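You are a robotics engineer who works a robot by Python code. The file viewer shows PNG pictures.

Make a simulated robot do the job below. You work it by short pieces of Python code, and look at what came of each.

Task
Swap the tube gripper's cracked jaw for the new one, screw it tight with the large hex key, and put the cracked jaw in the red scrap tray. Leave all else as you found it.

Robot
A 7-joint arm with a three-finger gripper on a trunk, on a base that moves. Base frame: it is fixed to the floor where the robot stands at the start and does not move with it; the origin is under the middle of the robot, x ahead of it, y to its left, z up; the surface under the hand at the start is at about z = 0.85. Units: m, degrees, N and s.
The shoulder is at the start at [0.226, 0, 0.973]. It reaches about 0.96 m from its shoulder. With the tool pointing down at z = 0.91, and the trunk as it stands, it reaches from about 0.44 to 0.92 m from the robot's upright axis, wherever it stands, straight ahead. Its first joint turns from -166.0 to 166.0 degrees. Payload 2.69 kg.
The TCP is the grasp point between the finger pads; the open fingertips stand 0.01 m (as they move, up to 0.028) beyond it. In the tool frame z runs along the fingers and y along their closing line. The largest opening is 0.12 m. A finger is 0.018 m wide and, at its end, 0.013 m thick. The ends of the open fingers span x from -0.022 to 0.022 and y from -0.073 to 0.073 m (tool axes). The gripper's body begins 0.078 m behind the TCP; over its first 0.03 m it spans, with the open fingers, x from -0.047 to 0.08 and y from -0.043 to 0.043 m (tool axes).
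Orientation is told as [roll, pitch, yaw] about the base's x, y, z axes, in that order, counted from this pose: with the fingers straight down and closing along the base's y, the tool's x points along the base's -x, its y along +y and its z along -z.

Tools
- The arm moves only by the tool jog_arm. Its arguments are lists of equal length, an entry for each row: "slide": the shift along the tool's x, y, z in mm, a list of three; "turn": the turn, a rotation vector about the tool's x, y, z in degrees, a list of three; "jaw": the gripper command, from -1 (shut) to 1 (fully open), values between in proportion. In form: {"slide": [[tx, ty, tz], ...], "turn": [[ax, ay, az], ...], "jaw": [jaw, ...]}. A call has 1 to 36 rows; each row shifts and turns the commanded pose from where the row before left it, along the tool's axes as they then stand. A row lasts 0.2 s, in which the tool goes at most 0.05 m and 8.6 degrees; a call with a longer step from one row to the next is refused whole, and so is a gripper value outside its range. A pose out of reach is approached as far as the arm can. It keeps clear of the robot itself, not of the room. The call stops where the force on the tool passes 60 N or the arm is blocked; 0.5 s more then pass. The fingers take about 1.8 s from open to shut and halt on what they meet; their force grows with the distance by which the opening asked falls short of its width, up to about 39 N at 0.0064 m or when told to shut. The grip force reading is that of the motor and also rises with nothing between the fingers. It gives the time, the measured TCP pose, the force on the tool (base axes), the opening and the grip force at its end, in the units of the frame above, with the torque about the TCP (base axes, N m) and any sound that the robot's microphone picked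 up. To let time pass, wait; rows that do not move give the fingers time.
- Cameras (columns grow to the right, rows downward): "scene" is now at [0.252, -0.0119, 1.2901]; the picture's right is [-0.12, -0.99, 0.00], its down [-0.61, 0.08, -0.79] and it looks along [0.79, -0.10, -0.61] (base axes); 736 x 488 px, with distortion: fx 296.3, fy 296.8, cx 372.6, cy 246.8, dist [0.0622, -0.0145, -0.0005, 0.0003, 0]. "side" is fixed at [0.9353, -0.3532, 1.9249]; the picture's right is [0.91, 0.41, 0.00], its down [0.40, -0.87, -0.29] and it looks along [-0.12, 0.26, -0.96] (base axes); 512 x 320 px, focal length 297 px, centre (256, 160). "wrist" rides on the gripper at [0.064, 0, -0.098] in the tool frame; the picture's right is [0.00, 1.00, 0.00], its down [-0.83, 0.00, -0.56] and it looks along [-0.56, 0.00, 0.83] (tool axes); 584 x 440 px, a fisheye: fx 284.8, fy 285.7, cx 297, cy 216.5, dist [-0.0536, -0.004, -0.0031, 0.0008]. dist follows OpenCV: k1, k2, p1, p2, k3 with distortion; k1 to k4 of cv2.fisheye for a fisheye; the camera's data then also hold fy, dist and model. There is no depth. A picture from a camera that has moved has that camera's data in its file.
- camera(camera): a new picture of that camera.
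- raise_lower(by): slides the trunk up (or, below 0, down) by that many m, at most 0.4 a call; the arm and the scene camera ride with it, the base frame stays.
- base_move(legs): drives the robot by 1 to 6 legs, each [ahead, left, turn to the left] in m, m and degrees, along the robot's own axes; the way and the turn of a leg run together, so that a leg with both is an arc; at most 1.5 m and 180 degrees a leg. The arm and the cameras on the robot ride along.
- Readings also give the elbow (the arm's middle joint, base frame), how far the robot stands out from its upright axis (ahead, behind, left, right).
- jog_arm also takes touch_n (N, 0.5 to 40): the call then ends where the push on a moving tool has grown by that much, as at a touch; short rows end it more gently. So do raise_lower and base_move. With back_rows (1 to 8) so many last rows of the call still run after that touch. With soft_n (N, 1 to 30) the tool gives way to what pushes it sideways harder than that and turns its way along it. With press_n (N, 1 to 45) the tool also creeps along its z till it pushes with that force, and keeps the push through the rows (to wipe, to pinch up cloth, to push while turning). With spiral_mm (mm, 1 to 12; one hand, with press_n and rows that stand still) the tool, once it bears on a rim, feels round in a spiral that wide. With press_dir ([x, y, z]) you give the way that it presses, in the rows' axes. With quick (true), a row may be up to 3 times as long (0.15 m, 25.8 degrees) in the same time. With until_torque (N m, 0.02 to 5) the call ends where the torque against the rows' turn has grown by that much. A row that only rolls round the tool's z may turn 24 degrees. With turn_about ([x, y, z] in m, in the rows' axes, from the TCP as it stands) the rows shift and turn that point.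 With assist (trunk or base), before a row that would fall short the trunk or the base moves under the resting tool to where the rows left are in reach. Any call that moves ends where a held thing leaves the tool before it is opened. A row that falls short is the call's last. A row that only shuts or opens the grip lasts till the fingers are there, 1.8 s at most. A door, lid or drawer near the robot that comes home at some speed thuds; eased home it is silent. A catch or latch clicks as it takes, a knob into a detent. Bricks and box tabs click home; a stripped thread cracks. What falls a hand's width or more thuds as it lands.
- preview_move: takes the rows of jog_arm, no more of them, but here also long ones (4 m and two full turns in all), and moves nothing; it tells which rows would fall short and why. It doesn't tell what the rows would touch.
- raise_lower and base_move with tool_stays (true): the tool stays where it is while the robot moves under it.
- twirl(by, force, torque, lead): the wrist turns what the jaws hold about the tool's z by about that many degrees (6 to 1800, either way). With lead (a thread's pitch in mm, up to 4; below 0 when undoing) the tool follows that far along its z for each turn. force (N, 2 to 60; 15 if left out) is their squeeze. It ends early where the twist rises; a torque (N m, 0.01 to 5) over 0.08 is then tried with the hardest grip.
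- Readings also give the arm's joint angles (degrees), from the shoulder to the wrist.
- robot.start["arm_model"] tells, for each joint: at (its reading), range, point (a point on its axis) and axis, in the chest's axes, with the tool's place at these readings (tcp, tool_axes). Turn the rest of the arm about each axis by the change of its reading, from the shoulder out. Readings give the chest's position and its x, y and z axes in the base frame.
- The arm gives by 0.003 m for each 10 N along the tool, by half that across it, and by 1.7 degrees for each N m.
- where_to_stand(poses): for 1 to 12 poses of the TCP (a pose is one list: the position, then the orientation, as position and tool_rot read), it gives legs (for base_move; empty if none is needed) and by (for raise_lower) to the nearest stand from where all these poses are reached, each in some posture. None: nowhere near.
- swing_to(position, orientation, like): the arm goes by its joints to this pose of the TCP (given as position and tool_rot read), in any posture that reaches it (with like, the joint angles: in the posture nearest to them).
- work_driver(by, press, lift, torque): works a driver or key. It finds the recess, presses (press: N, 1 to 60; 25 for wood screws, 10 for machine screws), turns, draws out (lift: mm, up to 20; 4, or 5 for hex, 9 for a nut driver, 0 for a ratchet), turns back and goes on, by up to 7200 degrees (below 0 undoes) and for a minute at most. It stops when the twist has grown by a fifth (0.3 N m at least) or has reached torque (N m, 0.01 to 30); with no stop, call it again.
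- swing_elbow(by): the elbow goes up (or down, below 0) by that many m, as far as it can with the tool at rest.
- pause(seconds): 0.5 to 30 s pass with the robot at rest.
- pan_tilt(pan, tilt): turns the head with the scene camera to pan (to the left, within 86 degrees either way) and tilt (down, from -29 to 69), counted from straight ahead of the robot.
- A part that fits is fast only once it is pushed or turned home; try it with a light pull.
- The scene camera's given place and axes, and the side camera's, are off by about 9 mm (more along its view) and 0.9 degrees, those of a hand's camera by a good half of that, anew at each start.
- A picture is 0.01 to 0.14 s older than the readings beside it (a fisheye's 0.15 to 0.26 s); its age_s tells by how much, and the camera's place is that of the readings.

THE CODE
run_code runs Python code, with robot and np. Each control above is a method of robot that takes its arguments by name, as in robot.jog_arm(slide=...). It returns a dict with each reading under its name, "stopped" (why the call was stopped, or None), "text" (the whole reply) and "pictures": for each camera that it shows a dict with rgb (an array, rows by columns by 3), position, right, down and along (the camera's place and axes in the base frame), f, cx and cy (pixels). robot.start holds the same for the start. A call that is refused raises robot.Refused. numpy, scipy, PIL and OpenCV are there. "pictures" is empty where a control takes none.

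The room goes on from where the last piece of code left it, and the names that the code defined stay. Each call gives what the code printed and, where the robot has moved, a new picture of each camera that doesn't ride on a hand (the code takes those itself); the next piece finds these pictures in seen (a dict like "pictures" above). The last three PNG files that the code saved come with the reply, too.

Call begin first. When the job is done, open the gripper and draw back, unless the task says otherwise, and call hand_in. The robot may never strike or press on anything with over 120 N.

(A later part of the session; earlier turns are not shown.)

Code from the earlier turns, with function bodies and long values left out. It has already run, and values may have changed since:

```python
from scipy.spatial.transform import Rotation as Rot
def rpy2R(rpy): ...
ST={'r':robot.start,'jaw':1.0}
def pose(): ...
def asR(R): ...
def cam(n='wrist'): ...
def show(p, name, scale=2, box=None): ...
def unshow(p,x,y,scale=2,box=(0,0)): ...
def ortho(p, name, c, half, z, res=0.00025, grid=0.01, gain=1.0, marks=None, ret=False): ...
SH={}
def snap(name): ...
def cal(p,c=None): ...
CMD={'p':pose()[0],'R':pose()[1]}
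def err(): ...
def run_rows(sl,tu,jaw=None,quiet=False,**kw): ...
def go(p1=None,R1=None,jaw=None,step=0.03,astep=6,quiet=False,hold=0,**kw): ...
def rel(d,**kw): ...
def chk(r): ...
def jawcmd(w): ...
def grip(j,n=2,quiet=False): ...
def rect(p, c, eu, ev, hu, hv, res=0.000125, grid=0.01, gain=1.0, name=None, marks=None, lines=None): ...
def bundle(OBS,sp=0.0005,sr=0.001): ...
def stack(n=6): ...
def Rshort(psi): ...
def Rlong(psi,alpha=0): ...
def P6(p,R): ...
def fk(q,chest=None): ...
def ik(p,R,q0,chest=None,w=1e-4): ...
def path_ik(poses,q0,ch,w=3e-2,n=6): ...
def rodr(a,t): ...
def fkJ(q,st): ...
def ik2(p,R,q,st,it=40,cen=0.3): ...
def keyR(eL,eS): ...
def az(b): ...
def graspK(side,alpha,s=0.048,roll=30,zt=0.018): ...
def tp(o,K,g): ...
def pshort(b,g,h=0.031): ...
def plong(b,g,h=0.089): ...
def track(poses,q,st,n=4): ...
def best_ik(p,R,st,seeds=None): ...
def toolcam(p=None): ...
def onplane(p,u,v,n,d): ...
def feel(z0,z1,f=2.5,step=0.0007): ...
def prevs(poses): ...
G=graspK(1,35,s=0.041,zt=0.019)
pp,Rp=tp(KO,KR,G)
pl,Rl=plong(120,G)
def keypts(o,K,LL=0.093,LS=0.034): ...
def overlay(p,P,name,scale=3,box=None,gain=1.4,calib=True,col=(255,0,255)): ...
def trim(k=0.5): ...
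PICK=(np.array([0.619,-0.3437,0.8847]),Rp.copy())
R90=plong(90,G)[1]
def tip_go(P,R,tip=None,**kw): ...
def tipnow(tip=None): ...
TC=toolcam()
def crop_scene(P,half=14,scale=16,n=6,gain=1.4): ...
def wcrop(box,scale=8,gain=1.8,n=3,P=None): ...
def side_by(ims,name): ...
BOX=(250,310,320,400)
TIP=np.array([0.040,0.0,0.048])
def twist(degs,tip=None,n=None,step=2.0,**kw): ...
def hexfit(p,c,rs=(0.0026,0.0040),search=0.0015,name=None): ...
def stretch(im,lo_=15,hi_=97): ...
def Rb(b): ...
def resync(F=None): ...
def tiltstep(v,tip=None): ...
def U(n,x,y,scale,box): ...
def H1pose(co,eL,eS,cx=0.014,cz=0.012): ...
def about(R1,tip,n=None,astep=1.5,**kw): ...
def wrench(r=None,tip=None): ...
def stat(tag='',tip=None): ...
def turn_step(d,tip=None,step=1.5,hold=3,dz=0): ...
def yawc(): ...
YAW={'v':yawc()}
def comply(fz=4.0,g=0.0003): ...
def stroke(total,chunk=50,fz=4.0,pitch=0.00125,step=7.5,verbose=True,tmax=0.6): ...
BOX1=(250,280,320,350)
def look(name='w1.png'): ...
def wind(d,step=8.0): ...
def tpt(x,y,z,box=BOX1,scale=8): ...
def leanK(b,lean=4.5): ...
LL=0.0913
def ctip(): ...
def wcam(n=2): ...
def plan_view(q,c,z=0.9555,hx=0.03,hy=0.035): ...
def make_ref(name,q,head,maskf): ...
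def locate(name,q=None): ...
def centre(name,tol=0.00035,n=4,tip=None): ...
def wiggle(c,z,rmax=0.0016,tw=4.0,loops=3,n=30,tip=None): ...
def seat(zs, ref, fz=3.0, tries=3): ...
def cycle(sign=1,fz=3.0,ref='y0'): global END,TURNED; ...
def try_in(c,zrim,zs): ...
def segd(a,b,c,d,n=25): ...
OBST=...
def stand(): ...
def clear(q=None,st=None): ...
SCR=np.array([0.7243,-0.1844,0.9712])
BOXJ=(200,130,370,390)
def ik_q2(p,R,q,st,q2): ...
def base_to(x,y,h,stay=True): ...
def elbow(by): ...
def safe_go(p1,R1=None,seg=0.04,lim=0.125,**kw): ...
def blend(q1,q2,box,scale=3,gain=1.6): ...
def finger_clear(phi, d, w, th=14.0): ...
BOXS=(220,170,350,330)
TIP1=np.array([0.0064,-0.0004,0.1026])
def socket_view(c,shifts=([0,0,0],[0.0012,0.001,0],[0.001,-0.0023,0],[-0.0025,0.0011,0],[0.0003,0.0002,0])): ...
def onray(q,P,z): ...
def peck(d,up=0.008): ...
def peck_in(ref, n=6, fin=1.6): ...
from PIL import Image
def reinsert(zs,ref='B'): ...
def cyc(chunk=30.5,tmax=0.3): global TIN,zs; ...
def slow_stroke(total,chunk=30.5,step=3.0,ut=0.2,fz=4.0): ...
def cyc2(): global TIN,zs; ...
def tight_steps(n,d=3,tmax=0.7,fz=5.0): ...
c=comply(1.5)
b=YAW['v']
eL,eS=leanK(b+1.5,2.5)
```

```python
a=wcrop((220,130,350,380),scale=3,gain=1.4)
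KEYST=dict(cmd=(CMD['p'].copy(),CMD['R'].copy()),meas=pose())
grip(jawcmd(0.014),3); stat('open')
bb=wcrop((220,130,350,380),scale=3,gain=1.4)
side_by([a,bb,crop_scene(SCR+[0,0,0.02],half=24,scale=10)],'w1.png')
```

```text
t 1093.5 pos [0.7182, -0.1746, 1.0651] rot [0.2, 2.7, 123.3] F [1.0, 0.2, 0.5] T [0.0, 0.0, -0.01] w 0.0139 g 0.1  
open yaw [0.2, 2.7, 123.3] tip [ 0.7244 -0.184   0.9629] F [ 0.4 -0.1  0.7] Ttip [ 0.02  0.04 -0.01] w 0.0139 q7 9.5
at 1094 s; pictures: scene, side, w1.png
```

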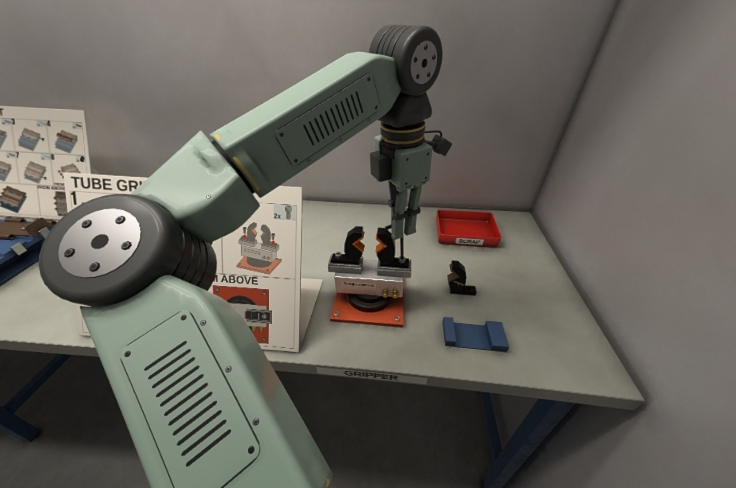

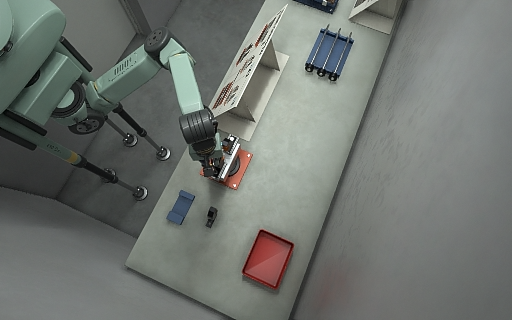

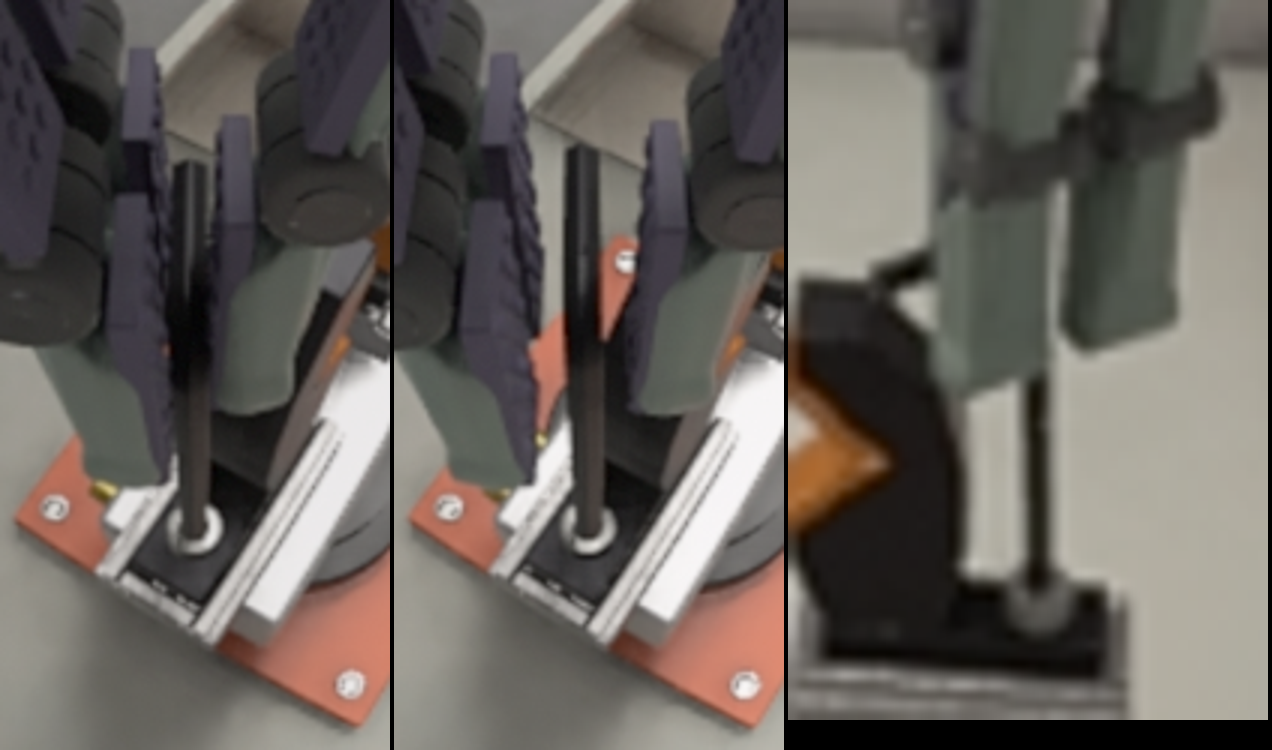

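```python
chk(go(CMD['p']-CMD['R'][:,2]*0.05,step=0.008,quiet=True)); chk(rel([0,0,0.03],step=0.015,hold=2))
side_by([wcrop((150,130,450,440),scale=2.5,gain=1.4),crop_scene(SCR+[0,0.06,0.02],half=50,scale=6)],'w1.png')
print(SCR, list(SH.keys()))
print(OBST)
```

```text
t 1096.7 pos [0.7178, -0.1741, 1.1436] rot [0.2, 2.7, 123.3] F [-0.2, 0.5, -0.5] T [-0.04, 0.01, 0.01] w 0.0139 g 0.0  
    err [ 1.9 -0.7 -1.7] [-0.28  0.06 -0.01] elbow [0.4619, 0.0339, 1.2033] q [-53.5, 116.8, 63.6, 84.1, 62.1, 113.6, 12.6]
[ 0.7243 -0.1844  0.9712] ['k0', 'k1', 'k2', 'f0', 'f1', 'f2', 'f3', 'f4', 'f5', 'closed', 'pre', 'pre2', 'g0', 'g1', 'l0', 'l1', 's0', 's1', 's2']
{'board': (array([ 0.71 , -0.005,  1.115]), array([0.71 , 0.41 , 1.115])), 'boardedge': (array([ 0.71 , -0.005,  1.115]), array([ 0.56 , -0.005,  0.85 ])), 'key': (array([ 0.728, -0.056,  1.06 ]), array([ 0.765, -0.052,  1.06 ])), 'jaws': (array([ 0.724, -0.09 ,  1.035]), array([ 0.724, -0.15 ,  1.035]))}
at 1097 s; pictures: scene, side, w1.png
```

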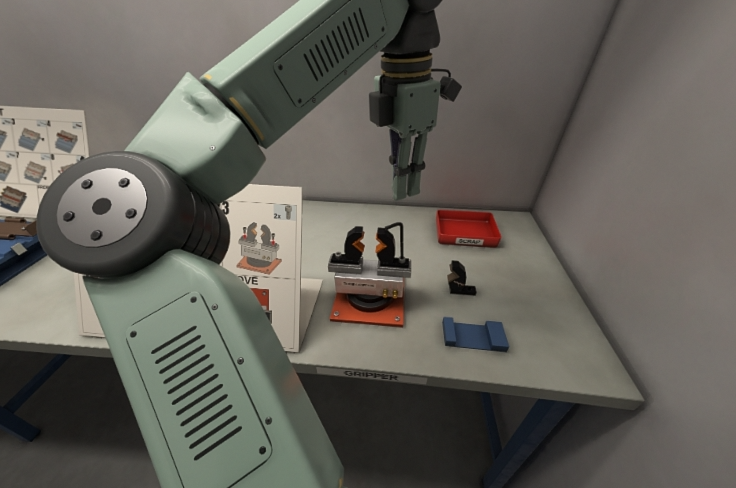

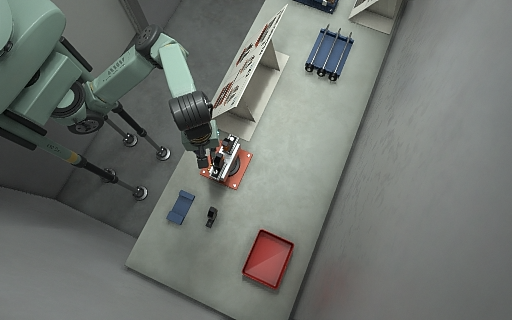

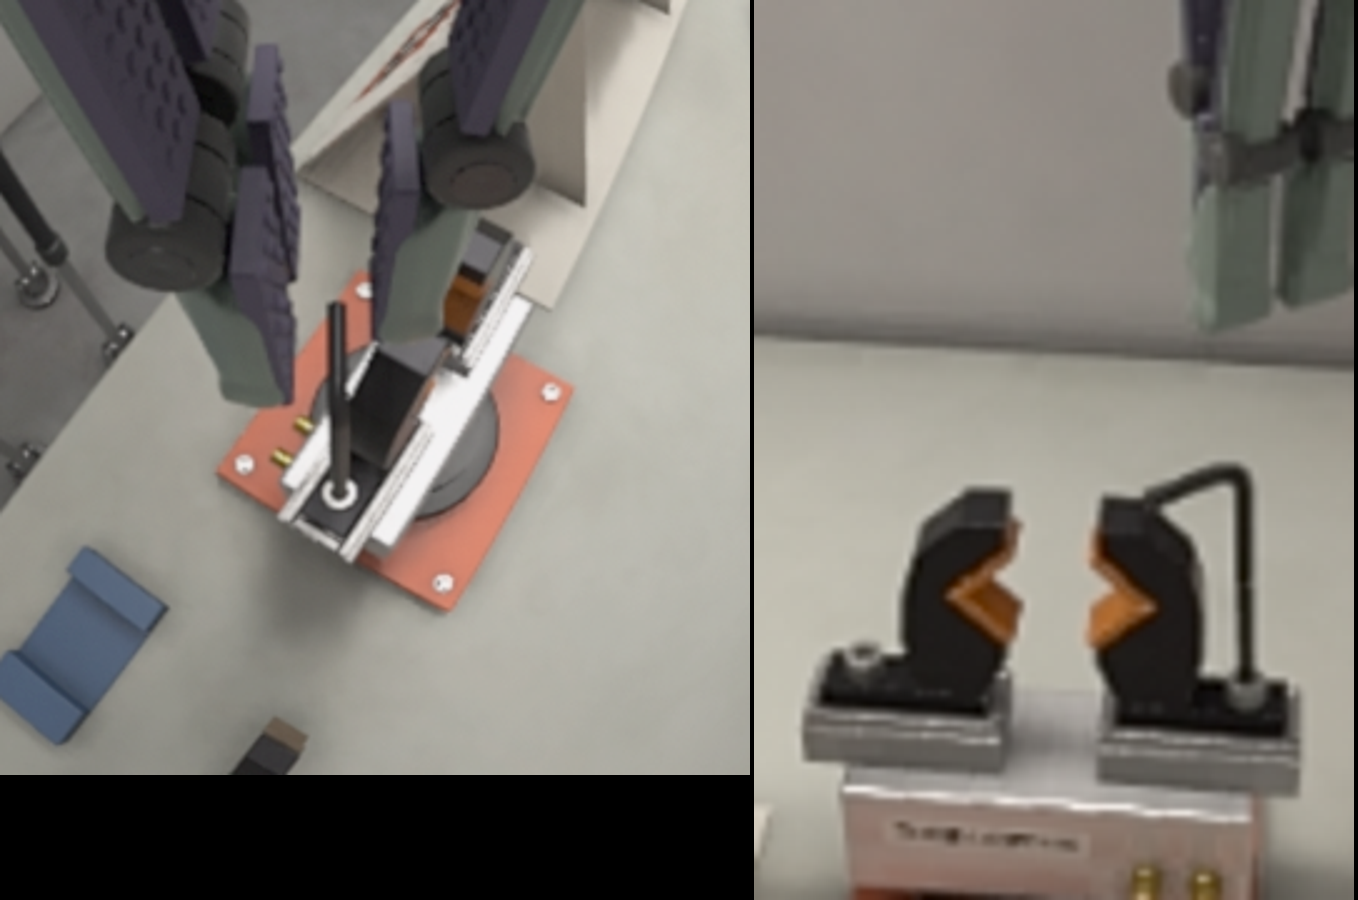

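```python
del OBST['key']
bK=123.3; eL,eS=leanK(bK,3.5); tipK=SCR-[0,0,0.0044]; coK=tipK-eL*LL
pg,Rg=tp(coK,keyR(eL,eS),G); print(coK,pg,Rot.from_matrix(Rg@rpy2R([0,0,0]).T).as_euler('xyz',degrees=True))
q=wcam()
Pk=[coK,coK+eS*0.034,tipK-eL*0.0044]
side_by([overlay(q,Pk,None,5,(220,200,350,380),1.4,calib=False)],'w1.png')
for st in [(-0.012,-0.24,-6,1.03),(-0.012,-0.25,-9,1.03),(-0.012,-0.26,-12,1.03),(-0.011,-0.27,-17,1.03),(0.0226,-0.197,-0.6,1.03)]:
    print(st)
    for nm,(p,R) in dict(grip=(pg,Rg),pre=(pg-0.04*az(bK-60),Rg),high=(pg-0.04*az(bK-60)+[0,0,0.08],Rg),mid=(np.array([0.645,-0.23,1.06]),R90),pick=PICK).items():
        print('   ',nm,best_ik(p,R,st))
```

```text
[ 0.7212 -0.1797  1.0579] [ 0.7152 -0.1952  1.0284] [ -5.0565 -53.1412  67.3959]
(-0.012, -0.24, -6, 1.03)
    grip (array([-55., 120.,  87., 115., 106., 111.,  56.]), np.float64(0.0), 4, array([ 0.44, -0.05,  1.21]), array([ 0.62, -0.36,  1.17]))
    pre (array([-51., 122.,  87., 116., 101., 113.,  51.]), np.float64(0.0), 2, array([ 0.45, -0.07,  1.22]), array([ 0.61, -0.4 ,  1.17]))
    high (array([-52., 124.,  79., 110.,  99., 115.,  60.]), np.float64(0.022), 0, array([ 0.44, -0.07,  1.24]), array([ 0.61, -0.39,  1.24]))
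    mid (array([-72., 114.,  64., 138., 109., 102.,  78.]), np.float64(0.0), 9, array([0.37, 0.02, 1.19]), array([ 0.48, -0.33,  1.2 ]))
    pick (array([-32., 117., 102., 124.,  92., 107., 160.]), np.float64(0.0), 7, array([ 0.52, -0.16,  1.19]), array([ 0.54, -0.49,  1.05]))
(-0.012, -0.25, -9, 1.03)
    grip (array([-61., 119.,  86., 115., 107., 110.,  58.]), np.float64(0.0), 5, array([ 0.43, -0.06,  1.21]), array([ 0.62, -0.36,  1.17]))
    pre (array([-57., 121.,  86., 117., 103., 112.,  53.]), np.float64(0.0), 3, array([ 0.44, -0.08,  1.22]), array([ 0.61, -0.4 ,  1.17]))
    high (array([-59., 124.,  78., 111., 100., 115.,  62.]), np.float64(0.01), 0, array([ 0.42, -0.08,  1.24]), array([ 0.61, -0.39,  1.25]))
    mid (array([-79., 113.,  64., 139., 110., 100.,  81.]), np.float64(0.0), 8, array([0.35, 0.01, 1.18]), array([ 0.48, -0.33,  1.2 ]))
    pick (array([-38., 117., 101., 126.,  93., 106., 162.]), np.float64(0.0), 7, array([ 0.51, -0.16,  1.19]), array([ 0.54, -0.49,  1.05]))
(-0.012, -0.26, -12, 1.03)
    grip (array([-67., 118.,  85., 115., 109., 109.,  60.]), np.float64(0.0), 6, array([ 0.41, -0.07,  1.2 ]), array([ 0.62, -0.36,  1.17]))
    pre (array([-64., 120.,  85., 118., 105., 111.,  55.]), np.float64(0.0), 4, array([ 0.43, -0.09,  1.21]), array([ 0.61, -0.4 ,  1.17]))
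    high (array([-65., 124.,  77., 111., 102., 115.,  64.]), np.float64(0.0), 0, array([ 0.41, -0.09,  1.24]), array([ 0.61, -0.4 ,  1.25]))
    mid (array([-86., 111.,  63., 139., 111.,  98.,  84.]), np.float64(0.0), 8, array([0.33, 0.  , 1.17]), array([ 0.48, -0.33,  1.2 ]))
    pick (array([-45., 117., 100., 128.,  95., 105., 164.]), np.float64(0.0), 7, array([ 0.49, -0.16,  1.19]), array([ 0.54, -0.49,  1.05]))
(-0.011, -0.27, -17, 1.03)
    grip (array([-76., 117.,  85., 115., 112., 107.,  64.]), np.float64(0.0), 7, array([ 0.4 , -0.08,  1.2 ]), array([ 0.62, -0.36,  1.17]))
    pre (array([-73., 119.,  85., 118., 107., 109.,  58.]), np.float64(0.0), 5, array([ 0.41, -0.1 ,  1.21]), array([ 0.61, -0.4 ,  1.17]))
    high (array([-74., 123.,  76., 111., 104., 113.,  67.]), np.float64(0.0), 1, array([ 0.39, -0.1 ,  1.23]), array([ 0.61, -0.4 ,  1.25]))
    mid (array([-95., 109.,  63., 138., 113.,  96.,  89.]), np.float64(0.0), 9, array([ 0.3 , -0.01,  1.16]), array([ 0.48, -0.33,  1.2 ]))
    pick (array([-56., 117., 100., 129.,  98., 104., 166.]), np.float64(0.0), 6, array([ 0.48, -0.16,  1.19]), array([ 0.54, -0.49,  1.05]))
(0.0226, -0.197, -0.6, 1.03)
    grip (array([-42., 124.,  87., 117.,  98., 115.,  46.]), np.float64(0.0), 0, array([ 0.49, -0.03,  1.23]), array([ 0.62, -0.36,  1.17]))
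    pre (array([-36., 124.,  88., 117.,  93., 115.,  41.]), np.float64(0.016), 0, array([ 0.51, -0.05,  1.23]), array([ 0.61, -0.39,  1.17]))
    high (array([-39., 124.,  80., 111.,  90., 115.,  50.]), np.float64(0.067), 0, array([ 0.5 , -0.04,  1.24]), array([ 0.62, -0.39,  1.23]))
    mid (array([-56., 120.,  64., 140., 101., 109.,  66.]), np.float64(0.0), 4, array([0.45, 0.03, 1.22]), array([ 0.48, -0.33,  1.2 ]))
    pick (array([-14., 118., 103., 121.,  85., 108., 152.]), np.float64(0.0), 6, array([ 0.57, -0.16,  1.19]), array([ 0.54, -0.49,  1.05]))
at 1097 s; pictures: w1.png
```

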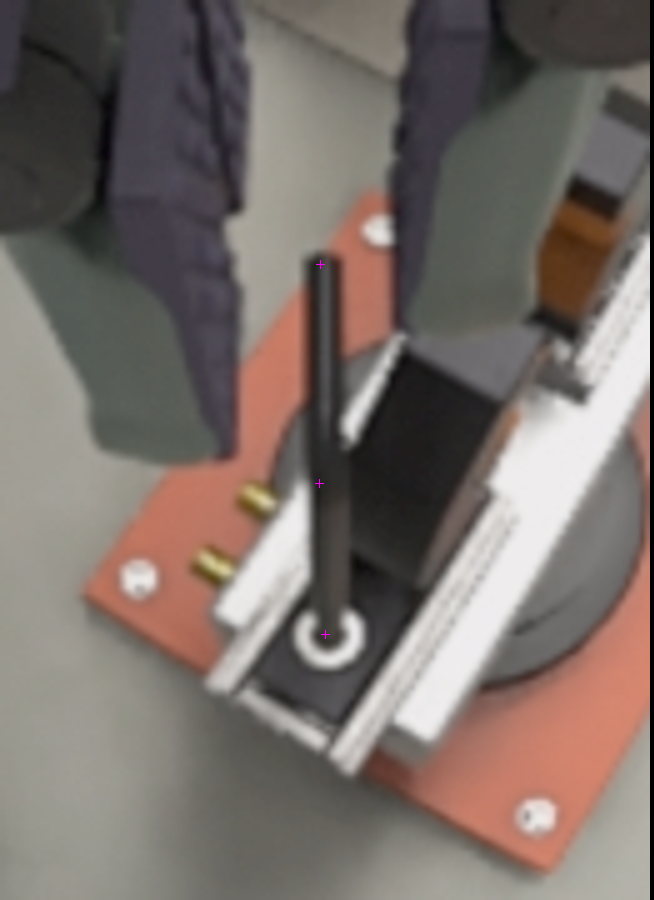

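```python
safe_go([0.70,-0.235,1.135],rpy2R([0,0,115]))
base_to(-0.012,-0.25,-9)
pre=pg-0.05*az(bK-60)
Rm=Rot.from_rotvec(0.5*Rot.from_matrix(Rg@CMD['R'].T).as_rotvec()).as_matrix()@CMD['R']
prevs([(np.array([0.69,-0.245,1.09]),Rm),(pre+[0,0,0.02],Rg),(pre,Rg),(pg,Rg)])
```

```text
[0.7015, -0.2354, 1.135] [0.3, -0.4, 115.2] err [ 1.5 -0.4 -0. ] elbow [0.4849, 0.006, 1.2104] [-47.3, 118.0, 64.8, 87.3, 60.3, 113.8, 11.7] {'board': 0.226, 'boardedge': 0.226, 'jaws': 0.286}
t 1101.9 pos [0.7019, -0.2355, 1.1349] rot [0.1, 0.3, 115.1] F [0.3, -1.2, -0.6] T [-0.01, -0.01, 0.02] w 0.0139 g 0.1  
    [-60.3, 116.3, 66.5, 79.2, 65.5, 115.6, 25.8] [-0.0141, -0.2527, -8.9] [0.4341, -0.0573, 1.2009] head pan, tilt: [7.9, 38.1] {'board': 0.264, 'boardedge': 0.264, 'jaws': 0.298}
every row is in reach
at 1102 s; pictures: scene, side
```

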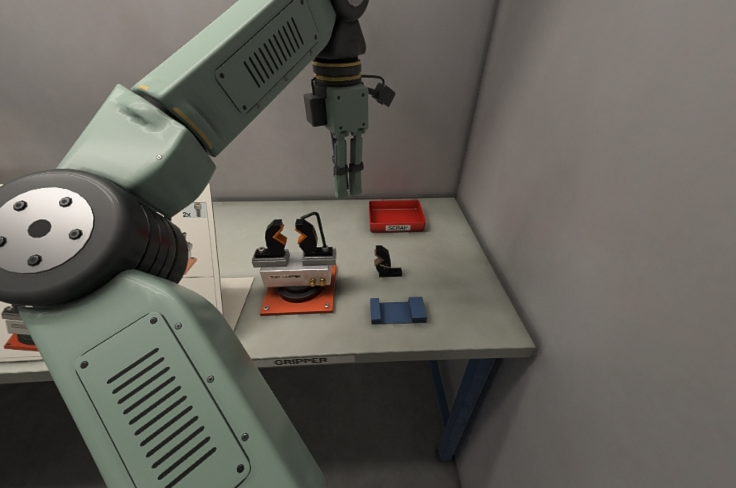

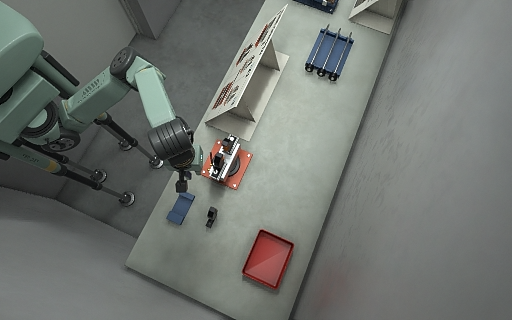

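```python
safe_go([0.69,-0.245,1.09],Rm); safe_go(pre+[0,0,0.02],Rg); chk(go(pre,Rg,jaw=jawcmd(0.016),hold=3)); 
q=wcam(3)
Pk=[coK,coK+eS*0.034,tipK-eL*0.0044,coK+eL*0.041]
side_by([overlay(q,Pk,None,3,(150,80,450,400),1.4,calib=False),crop_scene(SCR+[0,-0.02,0.02],half=40,scale=8)],'w1.png')
```

```text
[0.6906, -0.2456, 1.0881] [-8.4, -25.9, 93.2] err [ 0.6 -0.6 -1.9] elbow [0.4362, -0.0776, 1.2194] [-58.4, 120.9, 74.5, 97.5, 79.7, 115.3, 40.6] {'board': 0.293, 'boardedge': 0.293, 'jaws': 0.296}
[0.6936, -0.2397, 1.0479] [-4.7, -53.2, 67.1] err [ 0.8  0.1 -0.5] elbow [0.435, -0.0889, 1.2361] [-57.3, 124.2, 84.4, 116.6, 99.8, 112.3, 53.3] {'board': 0.309, 'boardedge': 0.308, 'jaws': 0.29}
t 1107.8 pos [0.692, -0.2407, 1.0269] rot [-4.7, -53.2, 67.1] F [-0.2, -0.2, 0.2] T [-0.03, 0.02, -0.02] w 0.0153 g 0.1  
    err [-0.8 -0.9 -1.5] [ 0.14  0.17 -0.01] elbow [0.4406, -0.0872, 1.2279] q [-56.4, 123.1, 86.6, 118.1, 100.7, 111.8, 50.9]
at 1108 s; pictures: scene, side, w1.png
```

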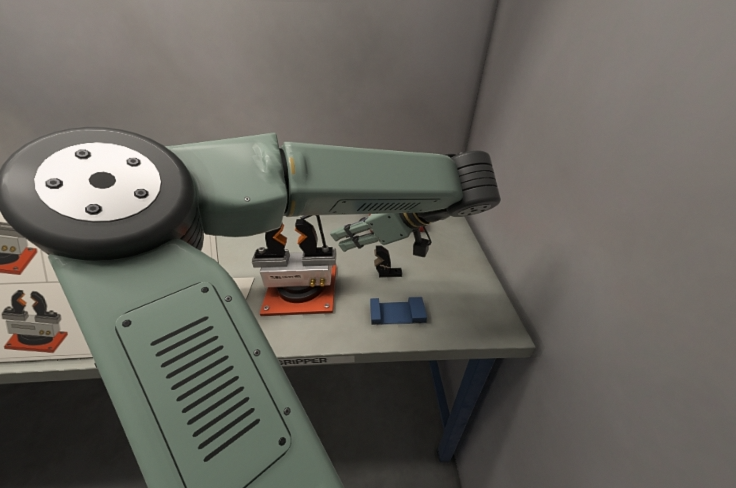

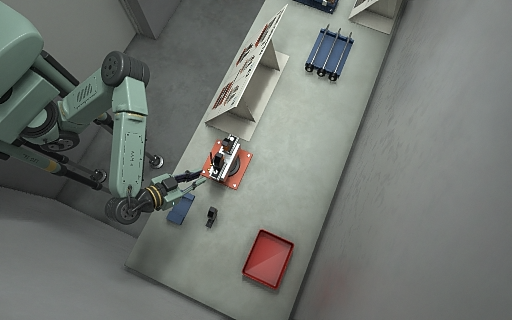

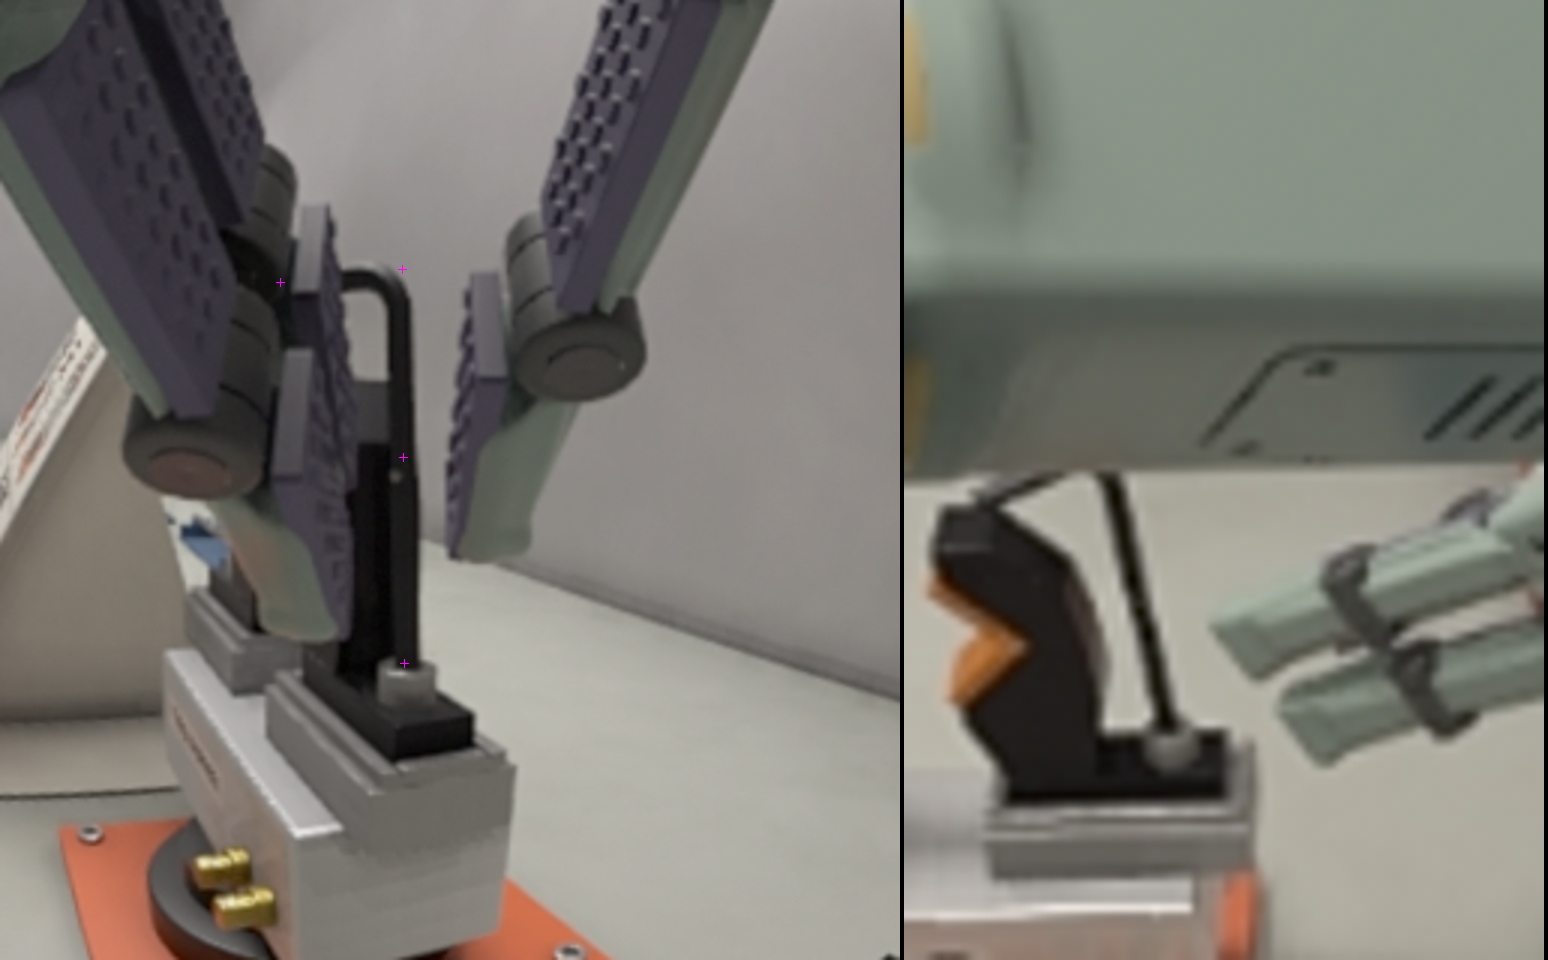

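```python
Image.fromarray(overlay(q,None,None,10,(240,270,330,350),1.4,calib=False)).save('head.png')
chk(go(pg-0.015*az(bK-60),Rg,step=0.008,hold=1,quiet=True))
r=go(pg,Rg,step=0.002,hold=3,touch_n=3)
q=wcam(3)
side_by([overlay(q,Pk,None,3,(150,80,450,400),1.4,calib=False),crop_scene(SCR+[0,-0.0,0.02],half=30,scale=10)],'w1.png')
```

```text
t 1111.6 pos [0.714, -0.1951, 1.0287] rot [-4.5, -53.2, 67.1] F [-0.4, -0.7, 0.2] T [-0.01, -0.02, 0.01] w 0.0153 g 0.1 STOP: stopped in row 10: the force on the tool changed by as much as was asked; the commanded pose now lies on the row's line, as far along as the tool got
    err [0. 0. 0.] [0. 0. 0.] elbow [0.4193, -0.0654, 1.2185] q [-61.7, 122.0, 87.0, 115.9, 105.0, 107.8, 57.2]
at 1112 s; pictures: scene, side, head.png, w1.png
```

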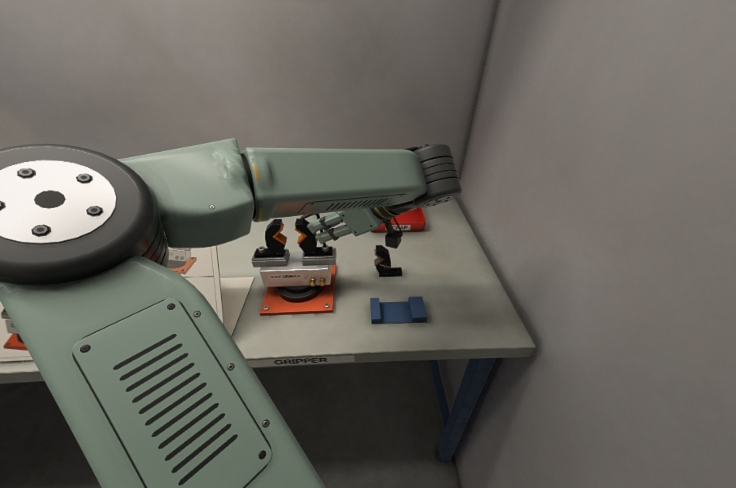

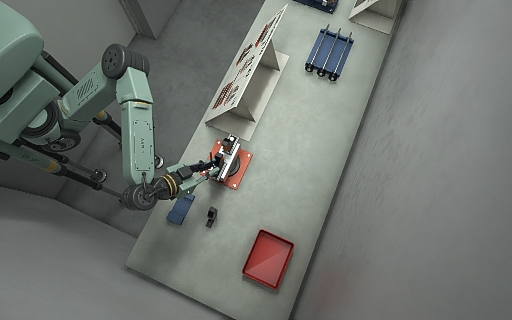

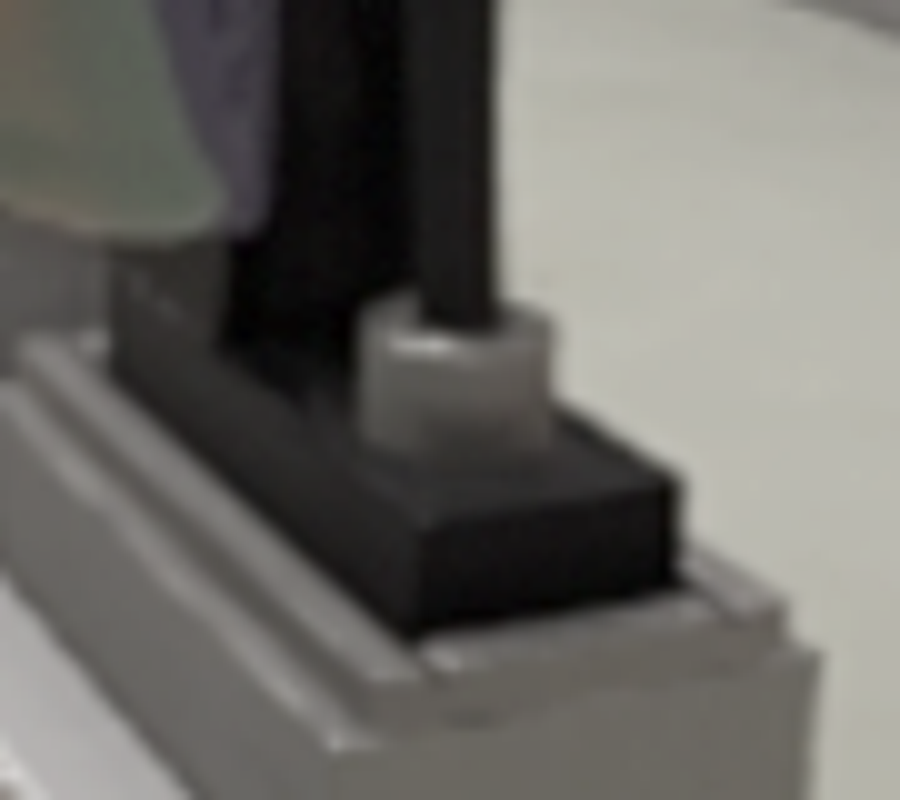

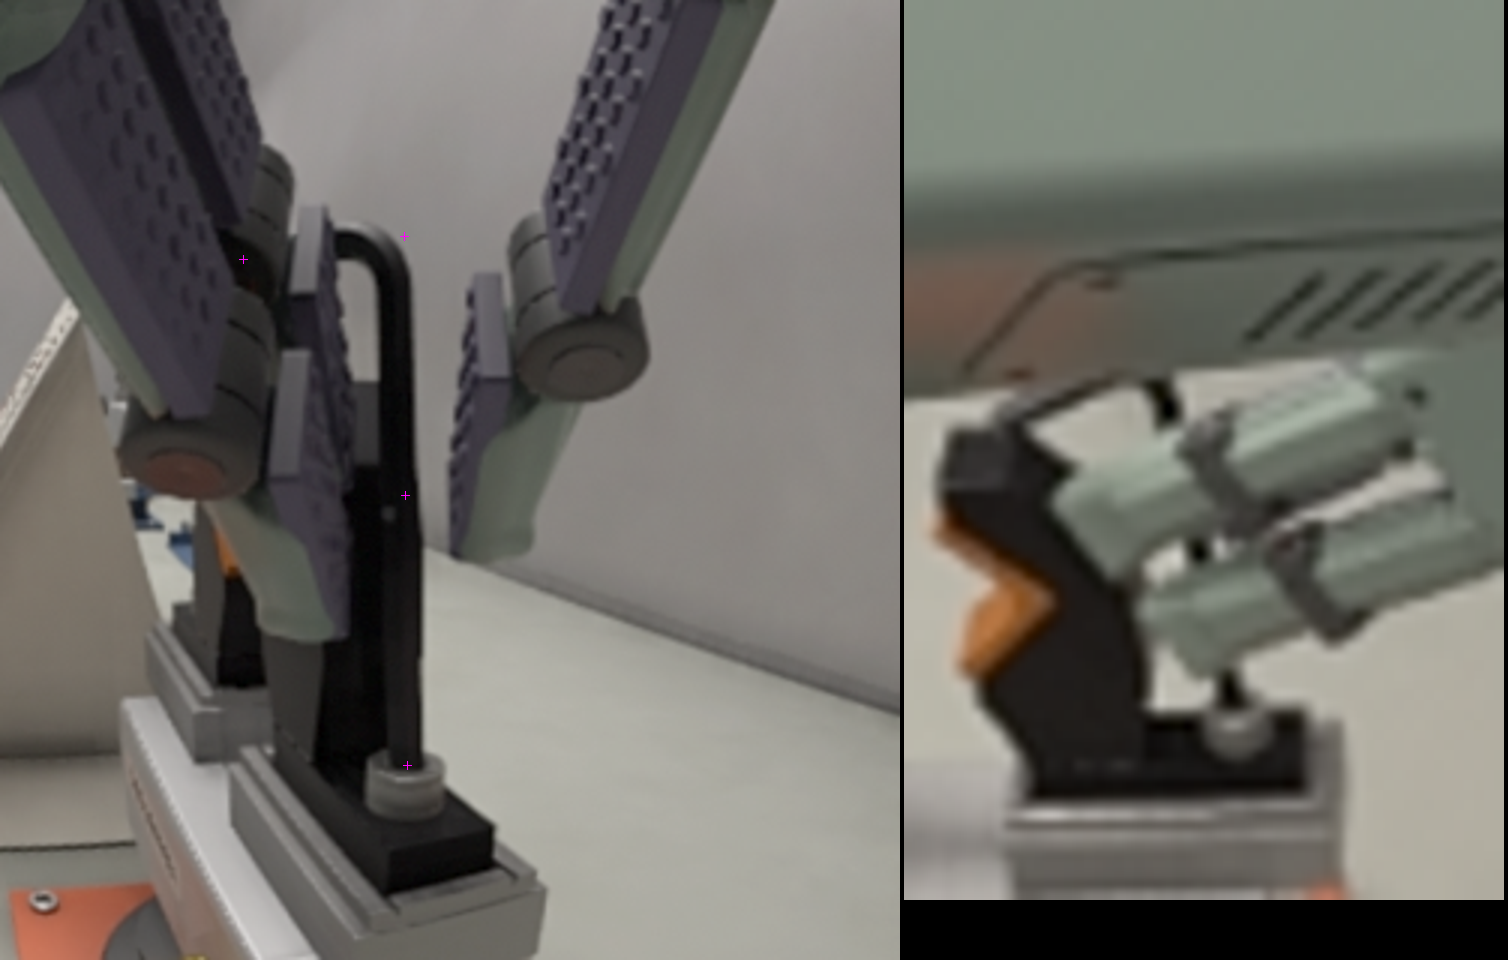

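```python
rel(-0.001*az(bK-60),hold=2,quiet=True)
grip(jawcmd(0.009),2); stat('9',tip=TIP)
grip(-1,3); stat('shut',tip=TIP)
q=wcam(3)
def tc(name):
    o=dict(TC); o['rgb']=SH[name]['rgb']; return overlay(o,None,None,2.2,(200,100,380,400),1.4,calib=False)
side_by([overlay(q,Pk,None,2.2,(200,100,380,400),1.4,calib=False),tc('g1'),tc('l1'),tc('s2')],'w1.png')
```

```text
t 1113.9 pos [0.7132, -0.1972, 1.0281] rot [-4.6, -53.3, 67.1] F [-0.2, -0.5, 0.3] T [0.02, -0.01, 0.03] w 0.009 g 0.1  
9 yaw [-4.6, -53.3, 67.1] tip [ 0.7224 -0.1854  0.9674] F [-0.1  0.2  0.2] Ttip [ 0.01 -0.01  0.03] w 0.009 q7 57.0 
t 1115.3 pos [0.7133, -0.1963, 1.0294] rot [-4.9, -53.2, 67.4] F [2.4, -0.7, 0.4] T [-0.08, -0.15, -0.04] w 0.0065 g 39.2  
shut yaw [-4.9, -53.2, 67.4] tip [ 0.7226 -0.1846  0.9687] F [ 1.4 -0.8  0.2] Ttip [-0.03 -0.06 -0.02] w 0.0065 q7 56.9
at 1115 s; pictures: scene, side, w1.png
```

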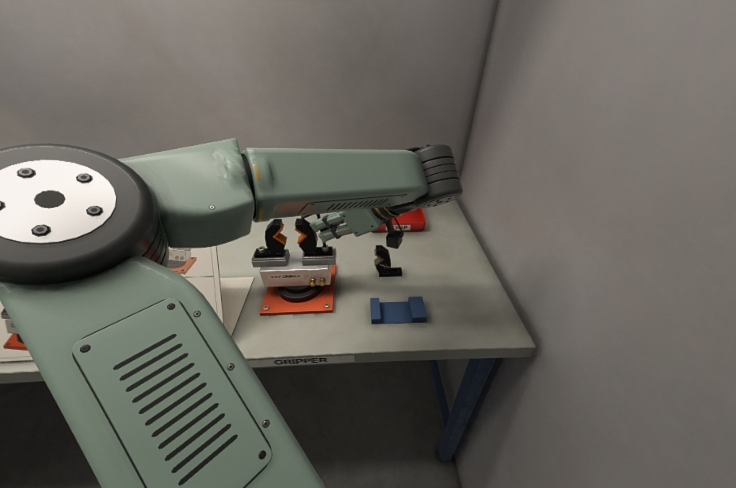

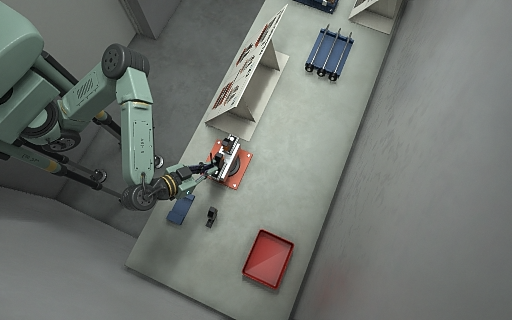

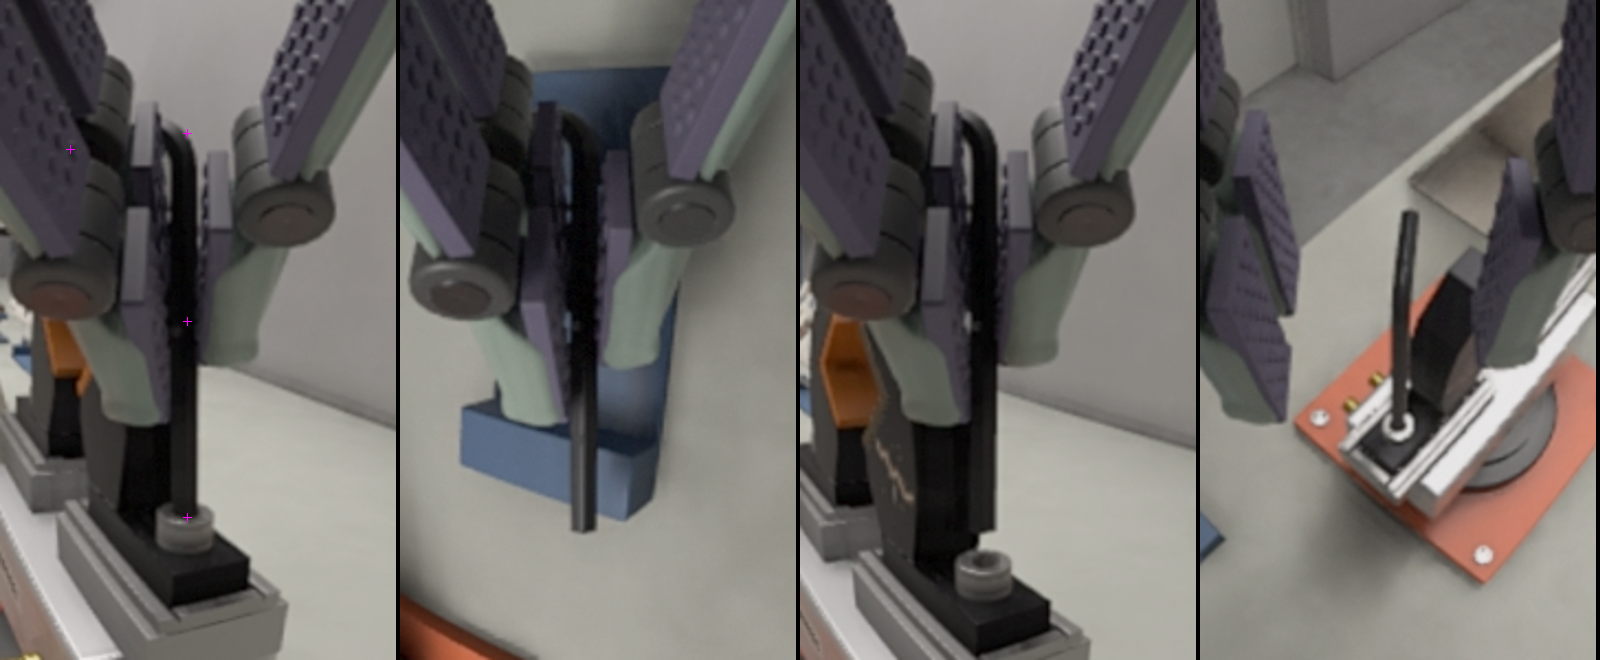

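```python
r=chk(rel(-eL*0.003,step=0.001,hold=2,quiet=True)); stat('3',tip=TIP)
r=chk(rel(-eL*0.005,step=0.0015,hold=2,quiet=True)); stat('8',tip=TIP)
r=chk(rel(-eL*0.012-0.004*az(bK-60),step=0.003,hold=2,quiet=True)); stat('20',tip=TIP)
q=wcam(3)
side_by([overlay(q,[tipnow(TIP)],None,2.2,(200,100,380,400),1.4,calib=False),tc('l1')],'w1.png')
prevs([(CMD['p']+[-0.03,-0.02,0.005],Rl),(np.array([0.645,-0.24,1.05]),R90),(pp+[0.005,0.03,0.10],Rp),(pp+[0.005,0,0.03],Rp),(pp+[0.005,0,0],Rp)])
```

```text
3 yaw [-4.7, -53.2, 67.1] tip [ 0.7226 -0.1854  0.9712] F [-0.2 -1.5 -0.2] Ttip [ 0.07  0.02 -0.02] w 0.0065 q7 57.4 
8 yaw [-4.6, -53.2, 67.1] tip [ 0.7222 -0.1846  0.9757] F [ 0.4 -0.1 -0.2] Ttip [ 0.05  0.03 -0.02] w 0.0065 q7 58.0 
20 yaw [-4.6, -53.2, 67.1] tip [ 0.7217 -0.1864  0.9874] F [-0.2  0.2 -0.1] Ttip [-0.01 -0.01  0.01] w 0.0065 q7 59.8 
every row is in reach
at 1119 s; pictures: scene, side, w1.png
```

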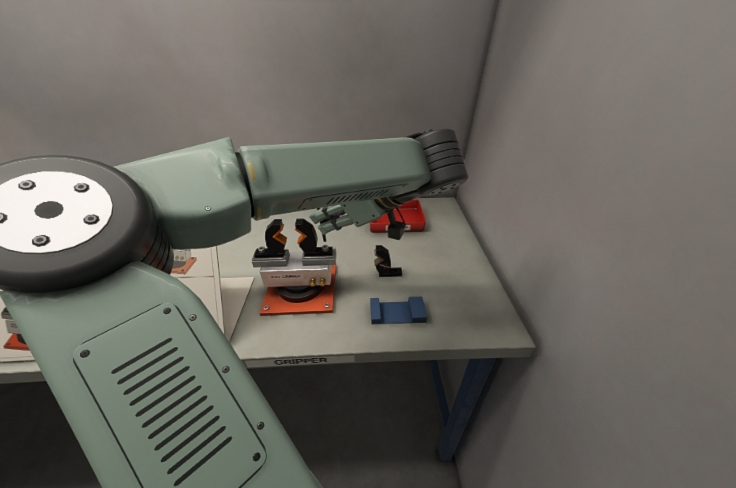

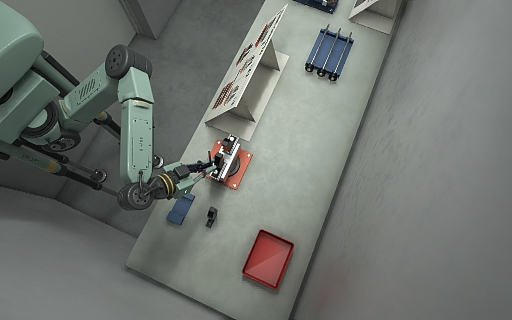

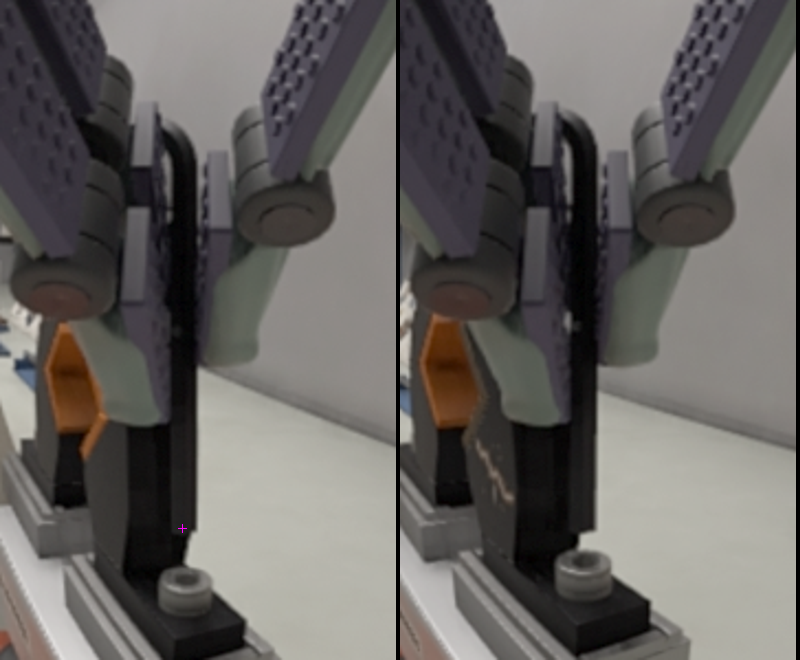

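```python
safe_go(CMD['p']+[-0.03,-0.02,0.005],Rl)
safe_go([0.645,-0.24,1.05],R90)
safe_go(pp+[0.005,0.03,0.10],Rp)
safe_go(pp+[0.005,0,0.03],Rp,hold=2)
q=wcam(3)
def keypts(p,R):
    K=R@G[1].T; o=p-K@G[0]; return np.array([o,o+K[:,0]*LL,o+K[:,1]*0.034])
print(keypts(*pose()), keypts(*PICK))
side_by([overlay(q,keypts(pp+[0.005,0,0],Rp),None,2.2,(130,60,450,400),1.4,calib=False),crop_scene(np.array([0.65,-0.335,0.86]),half=45,scale=7)],'w1.png')
```

```text
[0.6825, -0.2184, 1.0548] [-0.2, -54.7, 60.2] err [1.4 0.1 1.1] elbow [0.4206, -0.0634, 1.2198] [-62.1, 121.9, 80.2, 120.5, 103.0, 114.2, 59.2] {'board': 0.307, 'boardedge': 0.305, 'jaws': 0.29}
[0.6442, -0.2421, 1.0508] [-0.3, -55.1, 30.2] err [-0.8 -2.1  0.8] elbow [0.3547, 0.0003, 1.1943] [-78.3, 115.0, 65.2, 140.0, 109.1, 99.3, 77.6] {'board': 0.346, 'boardedge': 0.334, 'jaws': 0.338}
[0.6226, -0.3132, 0.9856] [35.3, 28.6, -63.1] err [-1.6  0.4  1.1] elbow [0.4706, -0.1083, 1.2051] [-49.9, 118.8, 82.8, 125.3, 89.0, 114.9, 172.4] {'board': 0.28, 'boardedge': 0.277, 'jaws': 0.29}
[0.6246, -0.3444, 0.9141] [35.7, 29.0, -62.9] err [ 0.4 -0.8 -0.4] elbow [0.508, -0.1425, 1.1737] [-41.0, 114.5, 93.7, 125.3, 93.4, 112.5, 164.0] {'board': 0.256, 'boardedge': 0.251, 'jaws': 0.254}
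[[ 0.6364 -0.3733  0.901 ]
 [ 0.6245 -0.2828  0.9001]
 [ 0.6701 -0.3689  0.9014]] [[ 0.6303 -0.3726  0.8712]
 [ 0.6194 -0.282   0.8712]
 [ 0.6641 -0.3686  0.8712]]
at 1132 s; pictures: scene, side, w1.png
```

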